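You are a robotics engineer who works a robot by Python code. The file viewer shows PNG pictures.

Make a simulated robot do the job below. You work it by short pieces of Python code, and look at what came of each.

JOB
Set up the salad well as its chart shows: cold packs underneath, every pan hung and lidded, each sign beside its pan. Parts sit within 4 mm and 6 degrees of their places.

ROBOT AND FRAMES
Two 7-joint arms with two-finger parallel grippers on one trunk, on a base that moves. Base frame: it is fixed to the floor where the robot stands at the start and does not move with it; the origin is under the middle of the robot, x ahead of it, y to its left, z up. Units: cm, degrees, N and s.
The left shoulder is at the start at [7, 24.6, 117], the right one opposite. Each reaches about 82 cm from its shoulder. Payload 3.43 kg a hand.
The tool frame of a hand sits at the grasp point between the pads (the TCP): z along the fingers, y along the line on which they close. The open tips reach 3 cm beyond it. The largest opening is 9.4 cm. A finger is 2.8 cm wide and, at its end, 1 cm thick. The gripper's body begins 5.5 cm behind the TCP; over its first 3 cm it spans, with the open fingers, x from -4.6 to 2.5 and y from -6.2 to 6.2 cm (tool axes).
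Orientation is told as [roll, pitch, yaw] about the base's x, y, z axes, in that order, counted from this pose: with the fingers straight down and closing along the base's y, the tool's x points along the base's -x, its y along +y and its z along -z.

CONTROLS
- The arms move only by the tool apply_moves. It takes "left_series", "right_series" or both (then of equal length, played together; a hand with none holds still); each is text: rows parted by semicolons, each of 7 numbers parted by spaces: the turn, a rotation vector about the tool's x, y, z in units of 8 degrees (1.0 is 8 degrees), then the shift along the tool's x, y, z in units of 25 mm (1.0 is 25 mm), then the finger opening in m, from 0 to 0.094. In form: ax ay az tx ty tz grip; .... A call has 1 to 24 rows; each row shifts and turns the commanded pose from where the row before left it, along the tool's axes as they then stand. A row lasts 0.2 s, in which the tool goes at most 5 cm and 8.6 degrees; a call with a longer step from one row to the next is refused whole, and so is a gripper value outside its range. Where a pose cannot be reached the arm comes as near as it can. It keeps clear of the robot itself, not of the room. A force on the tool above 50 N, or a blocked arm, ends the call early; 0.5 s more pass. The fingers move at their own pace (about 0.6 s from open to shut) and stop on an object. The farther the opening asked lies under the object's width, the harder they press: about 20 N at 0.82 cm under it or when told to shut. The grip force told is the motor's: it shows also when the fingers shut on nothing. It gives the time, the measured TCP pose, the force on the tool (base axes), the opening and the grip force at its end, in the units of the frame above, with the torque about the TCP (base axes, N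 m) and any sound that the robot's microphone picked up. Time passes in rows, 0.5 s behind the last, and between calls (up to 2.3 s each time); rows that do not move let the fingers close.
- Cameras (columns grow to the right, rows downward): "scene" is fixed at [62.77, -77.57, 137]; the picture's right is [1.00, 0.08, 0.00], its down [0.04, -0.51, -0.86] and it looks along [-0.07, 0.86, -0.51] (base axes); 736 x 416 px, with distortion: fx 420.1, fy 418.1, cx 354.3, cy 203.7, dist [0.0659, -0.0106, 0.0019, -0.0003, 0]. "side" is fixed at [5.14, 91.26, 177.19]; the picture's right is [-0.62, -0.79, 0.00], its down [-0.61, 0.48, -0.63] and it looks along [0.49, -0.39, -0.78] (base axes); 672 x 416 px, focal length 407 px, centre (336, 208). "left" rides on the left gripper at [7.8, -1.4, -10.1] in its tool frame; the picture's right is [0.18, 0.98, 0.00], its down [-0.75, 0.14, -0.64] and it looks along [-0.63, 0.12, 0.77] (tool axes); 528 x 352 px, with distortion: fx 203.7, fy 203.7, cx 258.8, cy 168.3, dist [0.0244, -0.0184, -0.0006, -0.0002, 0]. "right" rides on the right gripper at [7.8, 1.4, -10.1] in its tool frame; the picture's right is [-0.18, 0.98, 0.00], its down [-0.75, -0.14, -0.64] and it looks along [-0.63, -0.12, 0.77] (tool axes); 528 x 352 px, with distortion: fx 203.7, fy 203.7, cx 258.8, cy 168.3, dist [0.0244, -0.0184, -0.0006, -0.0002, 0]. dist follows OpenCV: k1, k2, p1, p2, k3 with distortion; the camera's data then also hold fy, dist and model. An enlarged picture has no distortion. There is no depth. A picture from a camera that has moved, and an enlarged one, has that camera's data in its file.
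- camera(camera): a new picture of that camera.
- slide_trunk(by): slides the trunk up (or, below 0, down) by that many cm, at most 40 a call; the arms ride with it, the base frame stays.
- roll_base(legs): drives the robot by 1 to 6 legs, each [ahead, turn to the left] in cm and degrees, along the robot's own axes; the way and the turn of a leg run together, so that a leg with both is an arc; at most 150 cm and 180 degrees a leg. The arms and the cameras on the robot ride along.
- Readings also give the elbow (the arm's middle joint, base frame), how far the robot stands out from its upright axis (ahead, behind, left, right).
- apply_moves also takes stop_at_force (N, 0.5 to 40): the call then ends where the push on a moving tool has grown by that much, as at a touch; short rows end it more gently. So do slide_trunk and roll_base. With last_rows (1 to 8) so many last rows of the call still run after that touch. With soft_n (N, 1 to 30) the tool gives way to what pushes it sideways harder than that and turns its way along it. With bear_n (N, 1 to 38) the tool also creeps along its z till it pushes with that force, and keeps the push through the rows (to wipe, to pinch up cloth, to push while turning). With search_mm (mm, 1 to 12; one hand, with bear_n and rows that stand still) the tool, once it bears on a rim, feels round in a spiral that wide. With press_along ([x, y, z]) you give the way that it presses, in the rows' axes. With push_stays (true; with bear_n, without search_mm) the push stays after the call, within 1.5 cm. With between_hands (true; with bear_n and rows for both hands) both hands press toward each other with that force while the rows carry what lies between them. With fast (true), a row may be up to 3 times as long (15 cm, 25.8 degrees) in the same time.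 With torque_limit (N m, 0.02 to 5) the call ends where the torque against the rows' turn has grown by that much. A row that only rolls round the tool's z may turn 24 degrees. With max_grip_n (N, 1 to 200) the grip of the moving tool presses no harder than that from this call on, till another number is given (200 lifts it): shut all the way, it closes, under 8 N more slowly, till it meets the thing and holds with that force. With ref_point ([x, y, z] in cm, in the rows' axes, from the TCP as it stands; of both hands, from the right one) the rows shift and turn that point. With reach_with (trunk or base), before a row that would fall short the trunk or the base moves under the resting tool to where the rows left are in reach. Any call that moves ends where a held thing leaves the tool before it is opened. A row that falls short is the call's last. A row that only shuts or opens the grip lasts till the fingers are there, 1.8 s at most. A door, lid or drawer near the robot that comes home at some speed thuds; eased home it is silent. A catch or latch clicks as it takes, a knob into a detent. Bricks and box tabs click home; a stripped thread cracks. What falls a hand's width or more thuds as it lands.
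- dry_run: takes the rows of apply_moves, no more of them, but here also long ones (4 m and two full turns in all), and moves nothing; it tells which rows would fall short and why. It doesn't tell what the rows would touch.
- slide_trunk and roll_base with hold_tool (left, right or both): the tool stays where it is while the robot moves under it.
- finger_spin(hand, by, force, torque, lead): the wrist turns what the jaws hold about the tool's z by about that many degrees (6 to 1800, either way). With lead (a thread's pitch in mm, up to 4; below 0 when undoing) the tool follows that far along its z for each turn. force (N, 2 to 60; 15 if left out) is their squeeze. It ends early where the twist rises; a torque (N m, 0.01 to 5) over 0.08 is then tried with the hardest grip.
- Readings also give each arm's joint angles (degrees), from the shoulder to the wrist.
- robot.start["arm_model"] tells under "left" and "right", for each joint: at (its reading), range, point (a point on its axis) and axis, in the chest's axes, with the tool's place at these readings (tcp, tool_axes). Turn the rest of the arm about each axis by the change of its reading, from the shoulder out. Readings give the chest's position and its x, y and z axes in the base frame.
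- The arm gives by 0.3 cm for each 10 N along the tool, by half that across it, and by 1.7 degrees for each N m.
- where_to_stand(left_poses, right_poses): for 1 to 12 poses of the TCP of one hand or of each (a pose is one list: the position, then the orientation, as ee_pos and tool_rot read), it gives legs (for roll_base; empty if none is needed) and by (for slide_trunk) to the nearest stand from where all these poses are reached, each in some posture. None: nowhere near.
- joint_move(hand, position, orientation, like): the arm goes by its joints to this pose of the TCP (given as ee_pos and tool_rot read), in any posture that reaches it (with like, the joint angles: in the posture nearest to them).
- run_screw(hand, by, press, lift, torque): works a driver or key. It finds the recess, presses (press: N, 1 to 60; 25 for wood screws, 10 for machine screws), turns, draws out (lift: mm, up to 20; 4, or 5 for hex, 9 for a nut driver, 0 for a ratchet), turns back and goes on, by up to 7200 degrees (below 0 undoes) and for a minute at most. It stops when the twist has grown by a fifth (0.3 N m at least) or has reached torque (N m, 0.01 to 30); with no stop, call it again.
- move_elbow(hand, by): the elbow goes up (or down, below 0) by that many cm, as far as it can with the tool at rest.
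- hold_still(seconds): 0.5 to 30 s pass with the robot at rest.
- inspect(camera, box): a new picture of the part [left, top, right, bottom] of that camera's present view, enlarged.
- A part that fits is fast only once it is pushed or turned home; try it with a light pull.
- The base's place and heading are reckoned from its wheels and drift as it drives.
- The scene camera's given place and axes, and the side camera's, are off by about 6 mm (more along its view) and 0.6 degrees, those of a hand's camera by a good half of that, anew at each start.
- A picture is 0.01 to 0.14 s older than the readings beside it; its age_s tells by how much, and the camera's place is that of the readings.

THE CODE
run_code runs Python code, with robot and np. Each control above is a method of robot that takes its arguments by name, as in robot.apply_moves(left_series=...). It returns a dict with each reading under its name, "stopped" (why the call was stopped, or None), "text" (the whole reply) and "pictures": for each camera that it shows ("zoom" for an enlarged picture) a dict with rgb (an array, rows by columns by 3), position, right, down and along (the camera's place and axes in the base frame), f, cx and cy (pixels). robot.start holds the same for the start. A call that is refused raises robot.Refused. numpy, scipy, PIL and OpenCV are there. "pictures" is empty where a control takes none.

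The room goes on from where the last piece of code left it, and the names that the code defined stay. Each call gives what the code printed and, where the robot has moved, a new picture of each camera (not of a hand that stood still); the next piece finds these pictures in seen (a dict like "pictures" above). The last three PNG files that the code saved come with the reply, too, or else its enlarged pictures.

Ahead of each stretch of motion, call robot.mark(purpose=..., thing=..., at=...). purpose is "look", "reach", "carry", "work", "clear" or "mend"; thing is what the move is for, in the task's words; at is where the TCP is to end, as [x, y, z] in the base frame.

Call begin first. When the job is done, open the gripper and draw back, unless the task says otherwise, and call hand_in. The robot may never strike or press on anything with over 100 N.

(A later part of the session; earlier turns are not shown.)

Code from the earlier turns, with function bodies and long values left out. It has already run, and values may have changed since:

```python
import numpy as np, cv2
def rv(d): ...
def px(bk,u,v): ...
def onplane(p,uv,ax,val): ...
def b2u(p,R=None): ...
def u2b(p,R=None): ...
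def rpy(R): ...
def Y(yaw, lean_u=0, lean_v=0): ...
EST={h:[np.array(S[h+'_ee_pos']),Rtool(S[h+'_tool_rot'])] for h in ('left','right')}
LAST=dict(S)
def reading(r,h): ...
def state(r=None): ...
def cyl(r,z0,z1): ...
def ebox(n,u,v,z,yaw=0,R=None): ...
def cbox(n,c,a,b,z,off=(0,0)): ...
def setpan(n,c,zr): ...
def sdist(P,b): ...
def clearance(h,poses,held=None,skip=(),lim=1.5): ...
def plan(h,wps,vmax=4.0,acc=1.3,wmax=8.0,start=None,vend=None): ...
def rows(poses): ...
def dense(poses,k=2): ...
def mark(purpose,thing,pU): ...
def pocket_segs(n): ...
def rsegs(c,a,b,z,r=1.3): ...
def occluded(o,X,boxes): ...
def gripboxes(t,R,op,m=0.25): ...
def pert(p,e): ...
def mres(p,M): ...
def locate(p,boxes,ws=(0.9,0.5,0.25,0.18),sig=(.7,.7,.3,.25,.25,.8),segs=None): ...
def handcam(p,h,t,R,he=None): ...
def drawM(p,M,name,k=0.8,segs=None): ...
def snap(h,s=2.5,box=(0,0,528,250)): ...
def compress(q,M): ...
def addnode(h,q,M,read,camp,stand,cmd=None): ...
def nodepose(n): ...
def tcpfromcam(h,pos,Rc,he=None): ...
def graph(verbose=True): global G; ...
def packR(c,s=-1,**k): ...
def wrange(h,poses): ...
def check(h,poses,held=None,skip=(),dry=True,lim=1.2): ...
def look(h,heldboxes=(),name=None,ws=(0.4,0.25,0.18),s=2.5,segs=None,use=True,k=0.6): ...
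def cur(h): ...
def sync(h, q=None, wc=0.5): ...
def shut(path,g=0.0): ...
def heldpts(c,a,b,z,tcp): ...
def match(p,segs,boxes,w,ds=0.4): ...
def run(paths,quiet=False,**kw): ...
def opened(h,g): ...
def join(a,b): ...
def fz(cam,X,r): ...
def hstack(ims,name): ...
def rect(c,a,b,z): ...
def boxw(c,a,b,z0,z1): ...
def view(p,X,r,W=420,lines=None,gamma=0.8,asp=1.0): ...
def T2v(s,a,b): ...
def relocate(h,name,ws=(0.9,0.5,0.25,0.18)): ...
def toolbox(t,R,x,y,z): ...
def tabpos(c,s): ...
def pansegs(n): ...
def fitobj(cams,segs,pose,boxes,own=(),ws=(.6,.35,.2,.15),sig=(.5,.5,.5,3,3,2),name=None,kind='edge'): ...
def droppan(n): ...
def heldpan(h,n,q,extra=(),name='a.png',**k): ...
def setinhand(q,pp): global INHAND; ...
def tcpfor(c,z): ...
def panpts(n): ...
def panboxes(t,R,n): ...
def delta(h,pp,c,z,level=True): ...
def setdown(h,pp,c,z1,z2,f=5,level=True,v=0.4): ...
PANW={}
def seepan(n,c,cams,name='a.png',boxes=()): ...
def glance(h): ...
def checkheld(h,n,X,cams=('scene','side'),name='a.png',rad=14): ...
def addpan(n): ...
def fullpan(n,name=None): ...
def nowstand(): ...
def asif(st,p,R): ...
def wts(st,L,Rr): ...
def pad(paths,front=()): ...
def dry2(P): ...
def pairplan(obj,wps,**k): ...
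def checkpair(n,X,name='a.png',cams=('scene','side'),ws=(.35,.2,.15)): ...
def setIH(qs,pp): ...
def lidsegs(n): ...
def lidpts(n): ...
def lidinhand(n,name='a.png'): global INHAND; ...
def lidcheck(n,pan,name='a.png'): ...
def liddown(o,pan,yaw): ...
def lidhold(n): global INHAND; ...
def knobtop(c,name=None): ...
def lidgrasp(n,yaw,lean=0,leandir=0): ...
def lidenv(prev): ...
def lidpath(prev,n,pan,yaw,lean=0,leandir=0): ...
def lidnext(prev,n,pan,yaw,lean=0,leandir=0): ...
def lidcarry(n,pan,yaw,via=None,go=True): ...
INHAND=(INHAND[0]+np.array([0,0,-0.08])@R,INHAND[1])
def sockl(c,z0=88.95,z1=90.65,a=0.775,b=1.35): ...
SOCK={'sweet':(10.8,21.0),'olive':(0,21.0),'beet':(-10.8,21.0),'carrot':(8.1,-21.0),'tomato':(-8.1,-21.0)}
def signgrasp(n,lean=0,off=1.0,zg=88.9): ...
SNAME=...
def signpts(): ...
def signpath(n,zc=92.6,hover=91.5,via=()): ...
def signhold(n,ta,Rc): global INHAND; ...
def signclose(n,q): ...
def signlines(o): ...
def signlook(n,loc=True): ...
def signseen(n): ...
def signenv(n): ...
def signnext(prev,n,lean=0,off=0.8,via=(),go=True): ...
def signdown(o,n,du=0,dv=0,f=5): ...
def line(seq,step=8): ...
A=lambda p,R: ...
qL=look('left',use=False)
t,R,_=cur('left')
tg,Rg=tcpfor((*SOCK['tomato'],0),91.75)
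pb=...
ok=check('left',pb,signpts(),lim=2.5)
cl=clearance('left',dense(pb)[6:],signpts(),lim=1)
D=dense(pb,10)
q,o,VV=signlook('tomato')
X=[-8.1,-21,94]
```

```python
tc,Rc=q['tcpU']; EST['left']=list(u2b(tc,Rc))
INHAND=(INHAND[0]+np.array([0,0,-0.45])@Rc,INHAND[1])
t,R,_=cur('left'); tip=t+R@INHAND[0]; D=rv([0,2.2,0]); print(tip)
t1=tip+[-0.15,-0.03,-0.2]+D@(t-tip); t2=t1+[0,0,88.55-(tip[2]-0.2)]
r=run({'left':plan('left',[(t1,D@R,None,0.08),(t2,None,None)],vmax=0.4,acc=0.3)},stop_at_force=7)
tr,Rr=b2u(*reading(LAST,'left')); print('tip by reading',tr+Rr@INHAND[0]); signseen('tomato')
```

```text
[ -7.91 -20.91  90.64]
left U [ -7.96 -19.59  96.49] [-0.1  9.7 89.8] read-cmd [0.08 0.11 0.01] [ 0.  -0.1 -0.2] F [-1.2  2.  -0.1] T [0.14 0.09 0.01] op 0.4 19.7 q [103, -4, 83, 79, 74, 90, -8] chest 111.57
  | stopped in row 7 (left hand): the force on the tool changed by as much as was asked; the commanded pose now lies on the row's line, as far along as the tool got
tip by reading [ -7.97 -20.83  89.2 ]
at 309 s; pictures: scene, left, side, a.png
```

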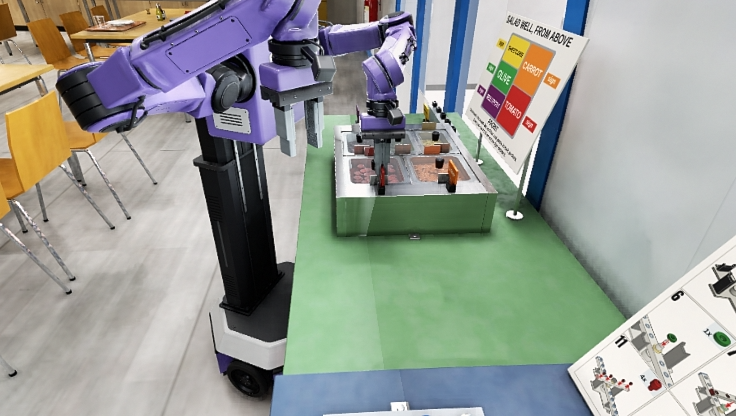

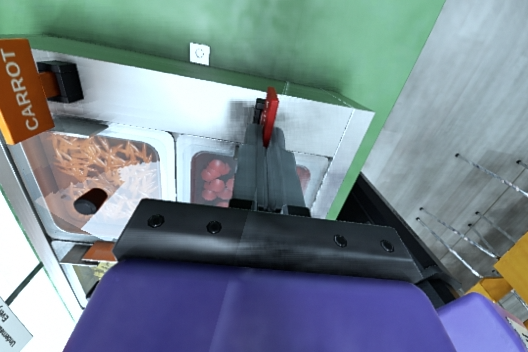

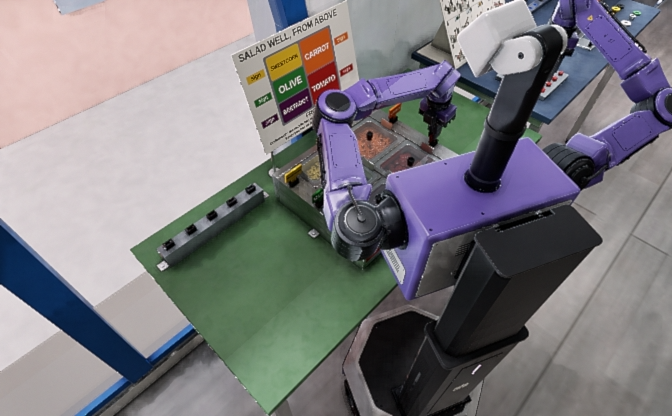

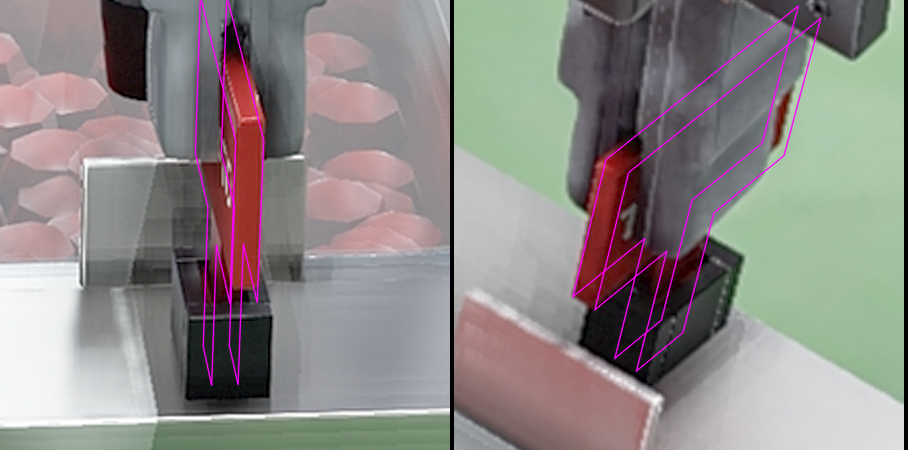

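```python
EST['left']=list(reading(LAST,'left')); signenv('tomato')
o_=opened('left',2.6); t,R,_=o_[0]; e=np.array([-3,-4,114.])
pl=join(o_,plan('left',[(t+[0,0,7],None,None,3.5),(e,Y(80),4.0)],start=o_[-1],vmax=4.2,acc=1.3))
ok=check('left',pl); cl=clearance('left',dense(pl)[2:],lim=0.8); print(cl)
assert ok and all(d>0.3 for _,(d,i) in cl)
mark('clear',SNAME['tomato'],e); r=run({'left':pl})
qF=look('left',use=False,name='b.png',k=1.0)
ims=[];SG={}
for n in ('beet','olive','sweet','tomato','carrot'):
    c=SOCK[n]; X=[c[0],c[1],92.5]; L=signlines((np.array([c[0],c[1],89.15]),np.eye(3)))
    col=[]
    for cam in ('scene','side'):
        p=fz(cam,X,5); im,bk=view(p,X,4.5,W=310,gamma=0.6,lines=L); col.append(im); SG[n,cam]=(p,bk)
    ims.append(np.vstack(col))
hstack(ims,'a.png')
```

```text
left 11 rows; wrist (np.float64(47.5), np.float64(52.4)) clearance: [('fing/dsign_tomato', -0.36, 0.0)]
  dry: every row is in reach
[(('fing', 'dsign_tomato'), (0.65, 0))]
left U [ -3.13  -3.86 113.8 ] [-0.5  0.1 80.2] read-cmd [-0.13  0.14 -0.2 ] [-0.2 -0.5  0.2] F [0.5 0.8 0.3] T [ 0.01 -0.03  0.  ] op 4.0 0.0 q [126, 20, 86, 94, 84, 117, -39] chest 111.58
 locate: n 334 inl 0.96 shift [-0.04 -0.03  0.04 -0.15 -0.02  0.11]
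 TCP by camera [ -3.18  -3.92 113.82] [-0.54  0.25 80.33] | read [ -3.13  -3.86 113.8 ] | camread [-23.88 -43.37 113.  ] | cmd [ -3.  -4. 114.] [ 0.  0. 80.]
at 312 s; pictures: scene, left, side, b.png, a.png
```

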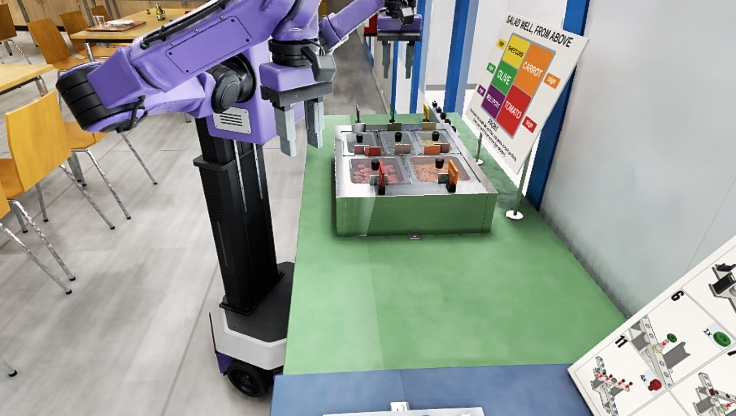

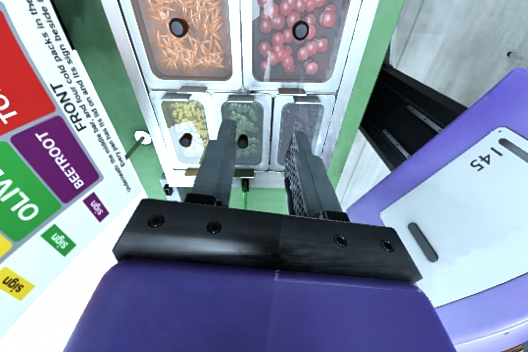

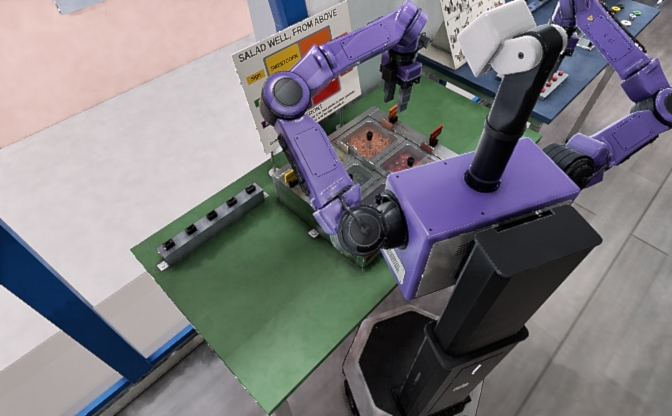

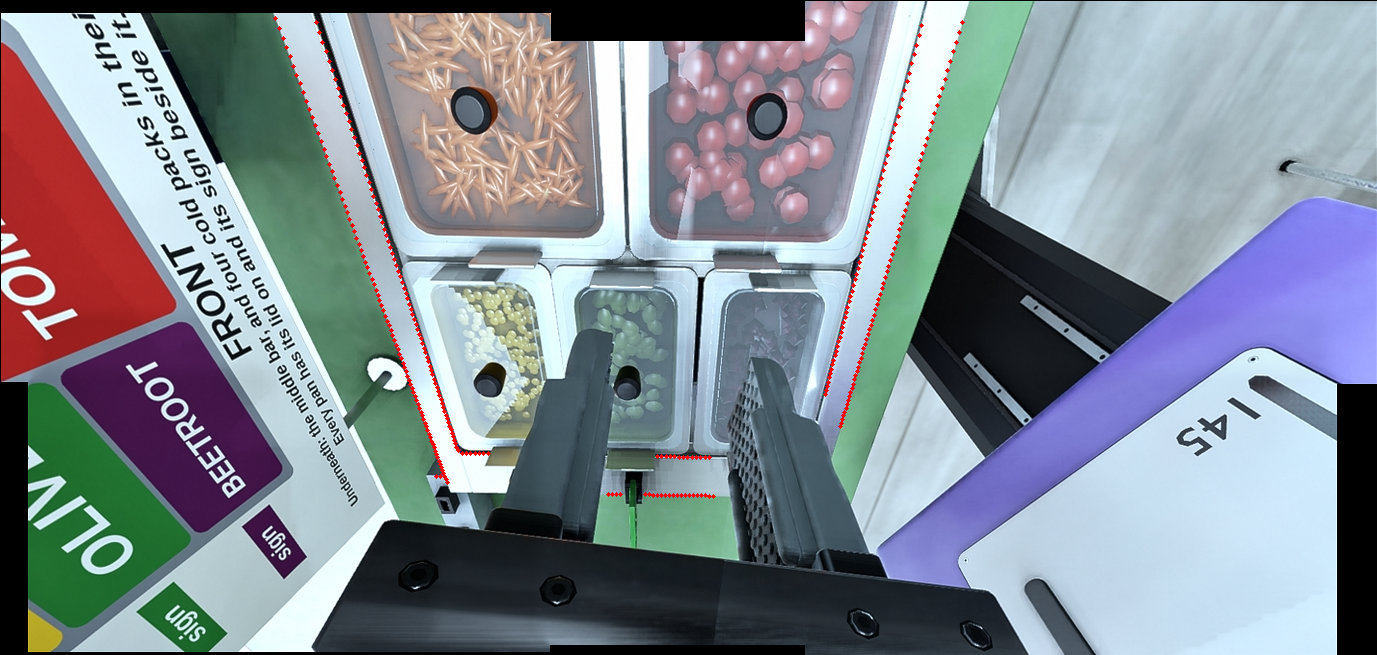

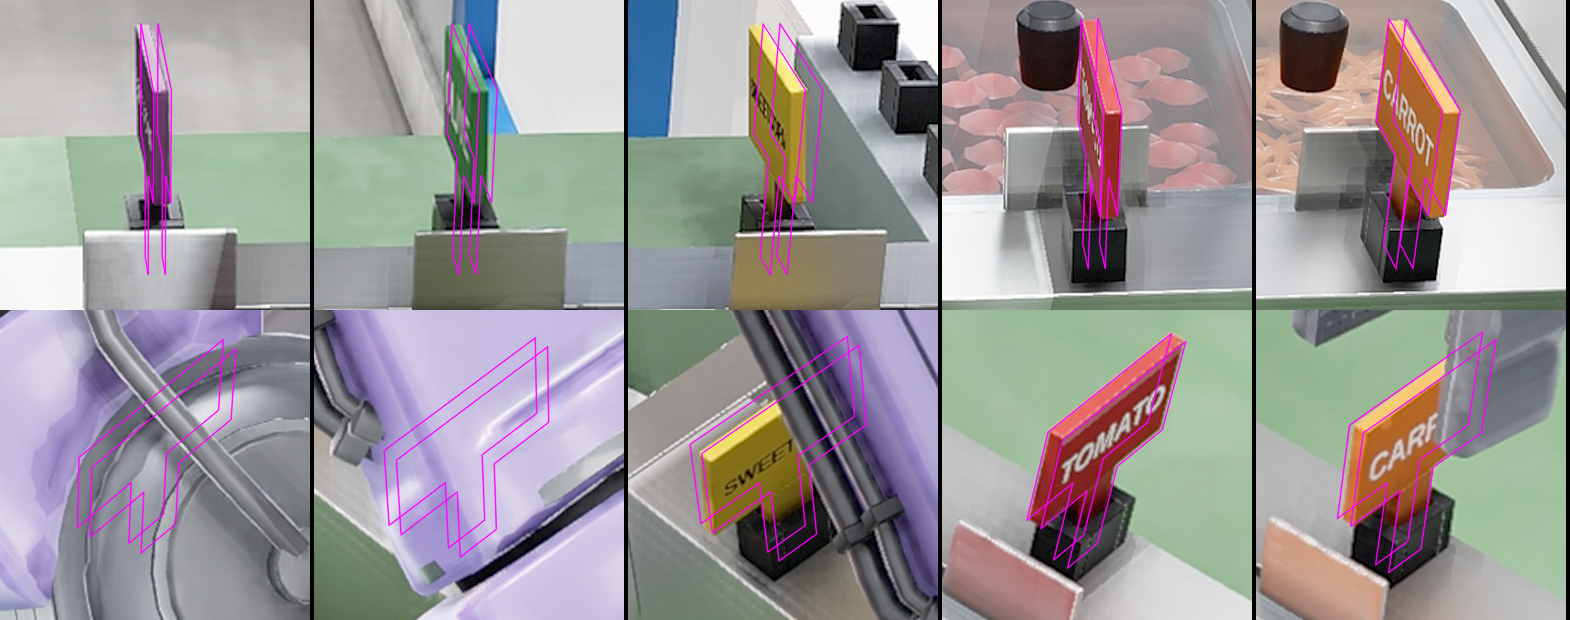

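```python
ims=[];SB={}
for n in ('beet','olive','sweet'):
    c=SOCK[n]; X=[c[0],c[1],93]; p=fz('scene',X,4); im,bk=view(p,X,3.6,W=520,gamma=0.6); ims.append(im); SB[n]=(p,bk)
hstack(ims,'a.png')
qR=look('right',use=False)
ims=[];KB={}
th=np.linspace(0,2*np.pi,25)
for n in ('beet','olive','sweet','tomato','carrot'):
    c=PANW[n]; X=[c[0],c[1],90.4]
    L=[np.c_[c[0]+r_*np.cos(th),c[1]+r_*np.sin(th),0*th+z] for r_,z in ((0.72,91.53),(0.88,89.08))]
    ims.append(np.vstack([view(p,X,2.3,W=300,gamma=0.55,lines=L)[0] for p in (fz('scene',X,3),qF,qR)]))
hstack(ims,'b.png')
```

```text
locate: n 316 inl 0.78 shift [-0.1   0.04 -0.04 -0.19 -0.09 -0.07]
 TCP by camera [-23.82 -43.18 112.88] [ -0.15   0.11 128.65] | read [-23.75 -43.19 112.95] | camread [-23.88 -43.37 113.  ] | cmd [-23.79 -43.12 113.09] [ -0.1    0.   128.72]
at 312 s; pictures: a.png, b.png
```

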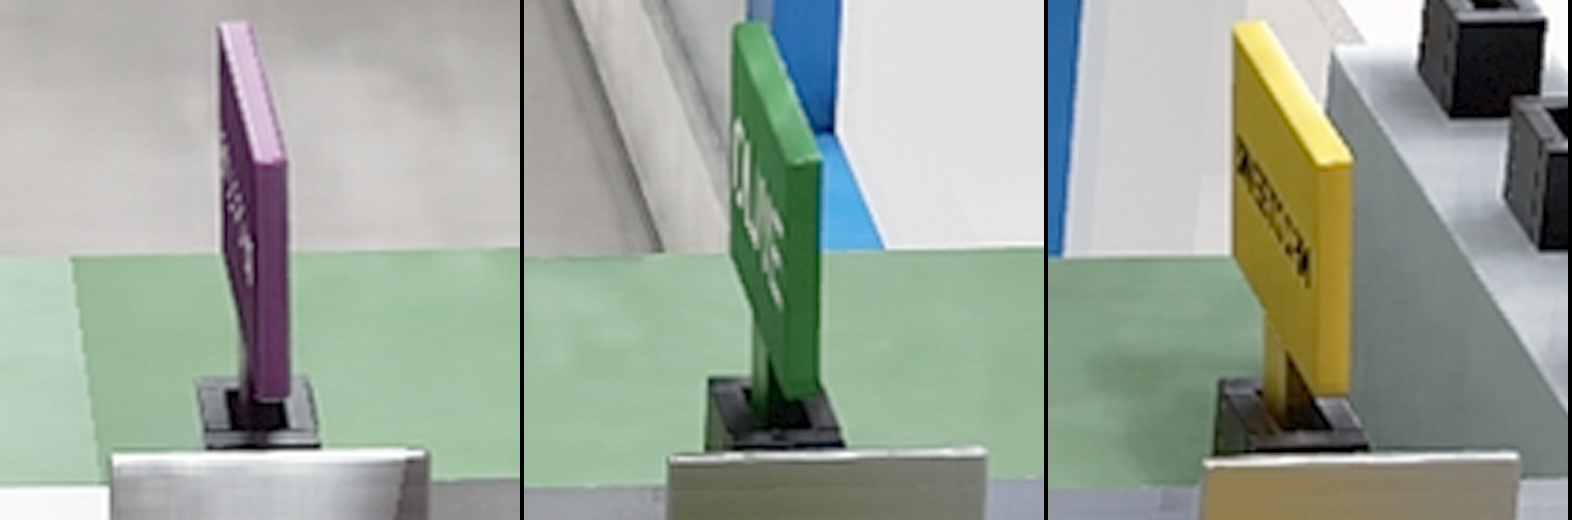

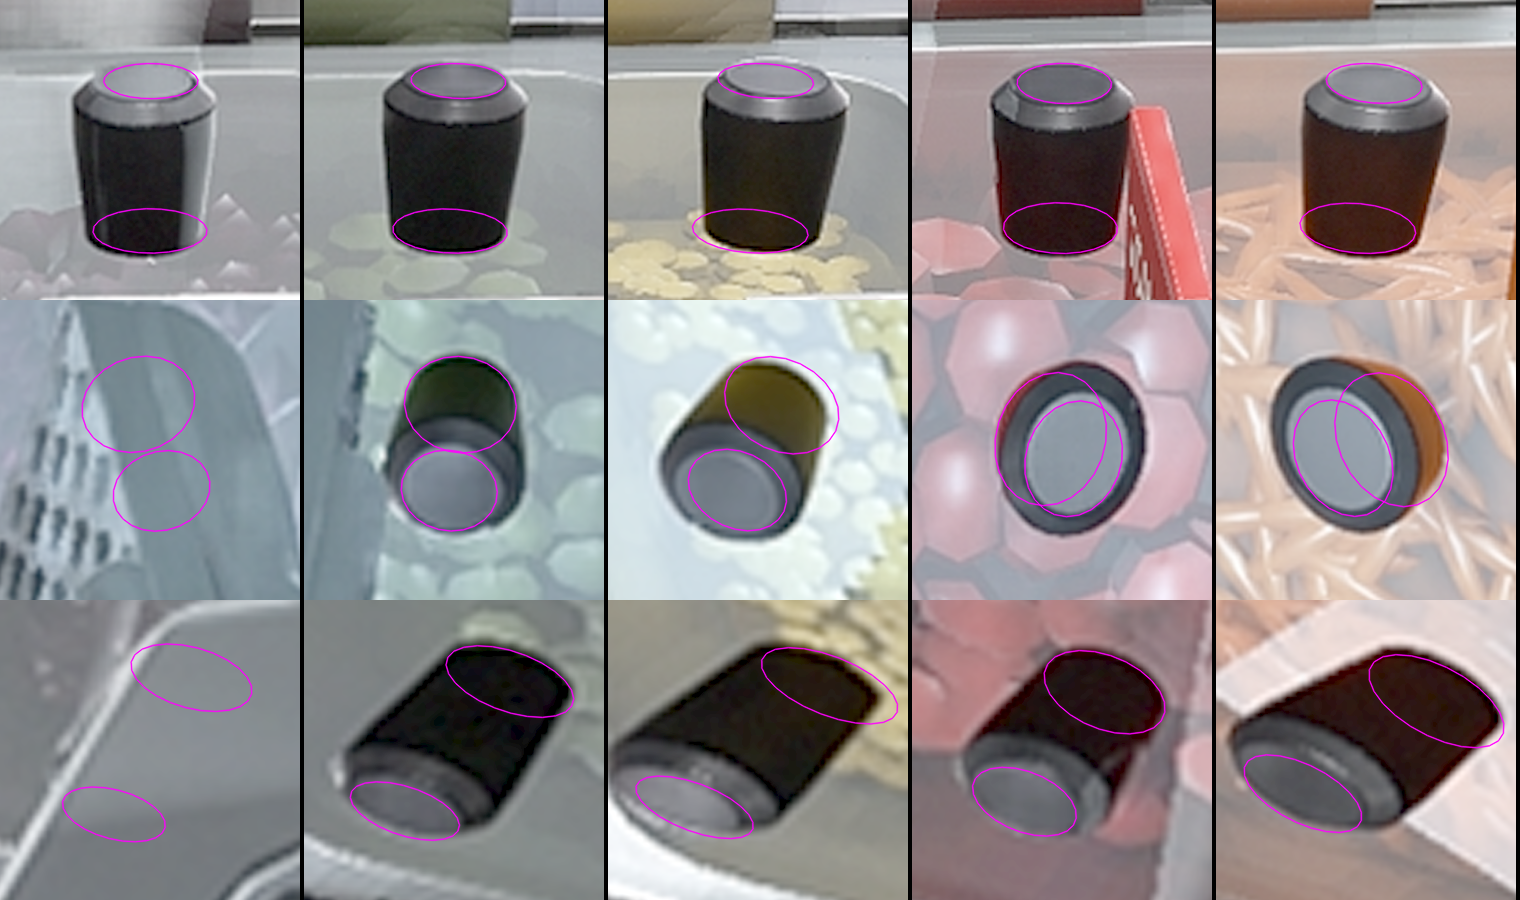

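```python
pk={'beet':((273,163),(275,396),(233,23)),'olive':((280,163),(276,393),(225,25)),'sweet':((285,166),(282,393),(201,23))}
for n,(a,b,c) in pk.items():
    p,bk=SB[n]; A_=onplane(p,px(bk,*a),1,18.0); B_=onplane(p,px(bk,*b),1,18.0); C_=onplane(p,px(bk,*c),1,24.0)
    print(n,A_-[SOCK[n][0]-0.03,0,0],B_-[SOCK[n][0]-0.03,0,0],C_-[SOCK[n][0]-0.03,0,0],'lean %.1f yaw %.1f'%(np.degrees(np.arctan2(A_[0]-B_[0],A_[2]-B_[2])),np.degrees(np.arctan2(C_[0]-A_[0],6))))
s=fz('scene',[0,0,89],30); hstack([view(s,[0,0,89],28,W=1100,gamma=0.8,asp=0.62)[0]],'a.png'); state()
```

```text
beet [ 0.01 18.   95.39] [ 0.05 18.   92.12] [-0.17 24.   95.4 ] lean -0.7 yaw -1.7
olive [-0.21 18.   95.39] [-0.12 18.   92.16] [-0.18 24.   95.37] lean -1.7 yaw 0.3
sweet [-0.45 18.   95.35] [-0.21 18.   92.16] [-0.41 24.   95.41] lean -4.4 yaw 0.4
  left U [ -3.13  -3.86 113.8 ] [-0.5  0.1 80.2] F [0.52 0.84 0.3 ] T [ 0.01 -0.03  0.  ] op 4.0 0.0 q [125.8, 19.5, 85.5, 93.8, 84.5, 117.1, -38.9]
  right U [-23.75 -43.19 112.95] [ -0.2  -0.1 128.7] F [0.84 0.99 0.  ] T [-0.01 -0.02  0.03] op 4.01 0.1 q [160.4, 81.5, 48.1, 103.8, 41.2, 153.4, -16.9]
  base U [-40.71  14.02] -25.7 chest z 111.58
at 312 s; pictures: a.png
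```

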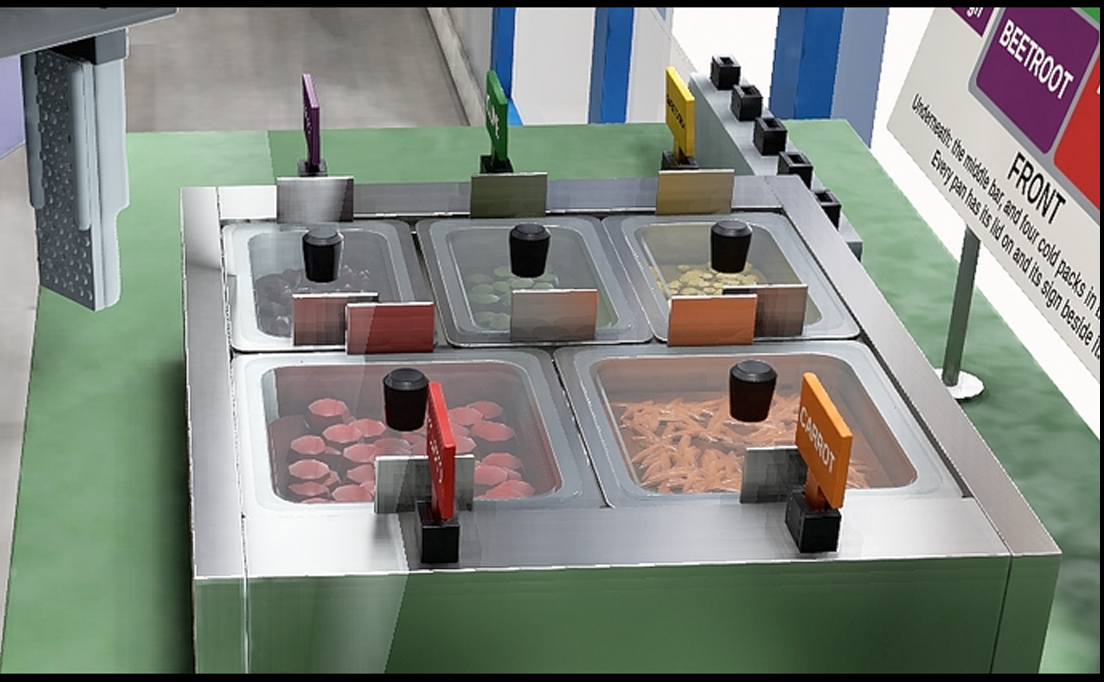

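Request:
hand_in()

```text
Handed in.
```

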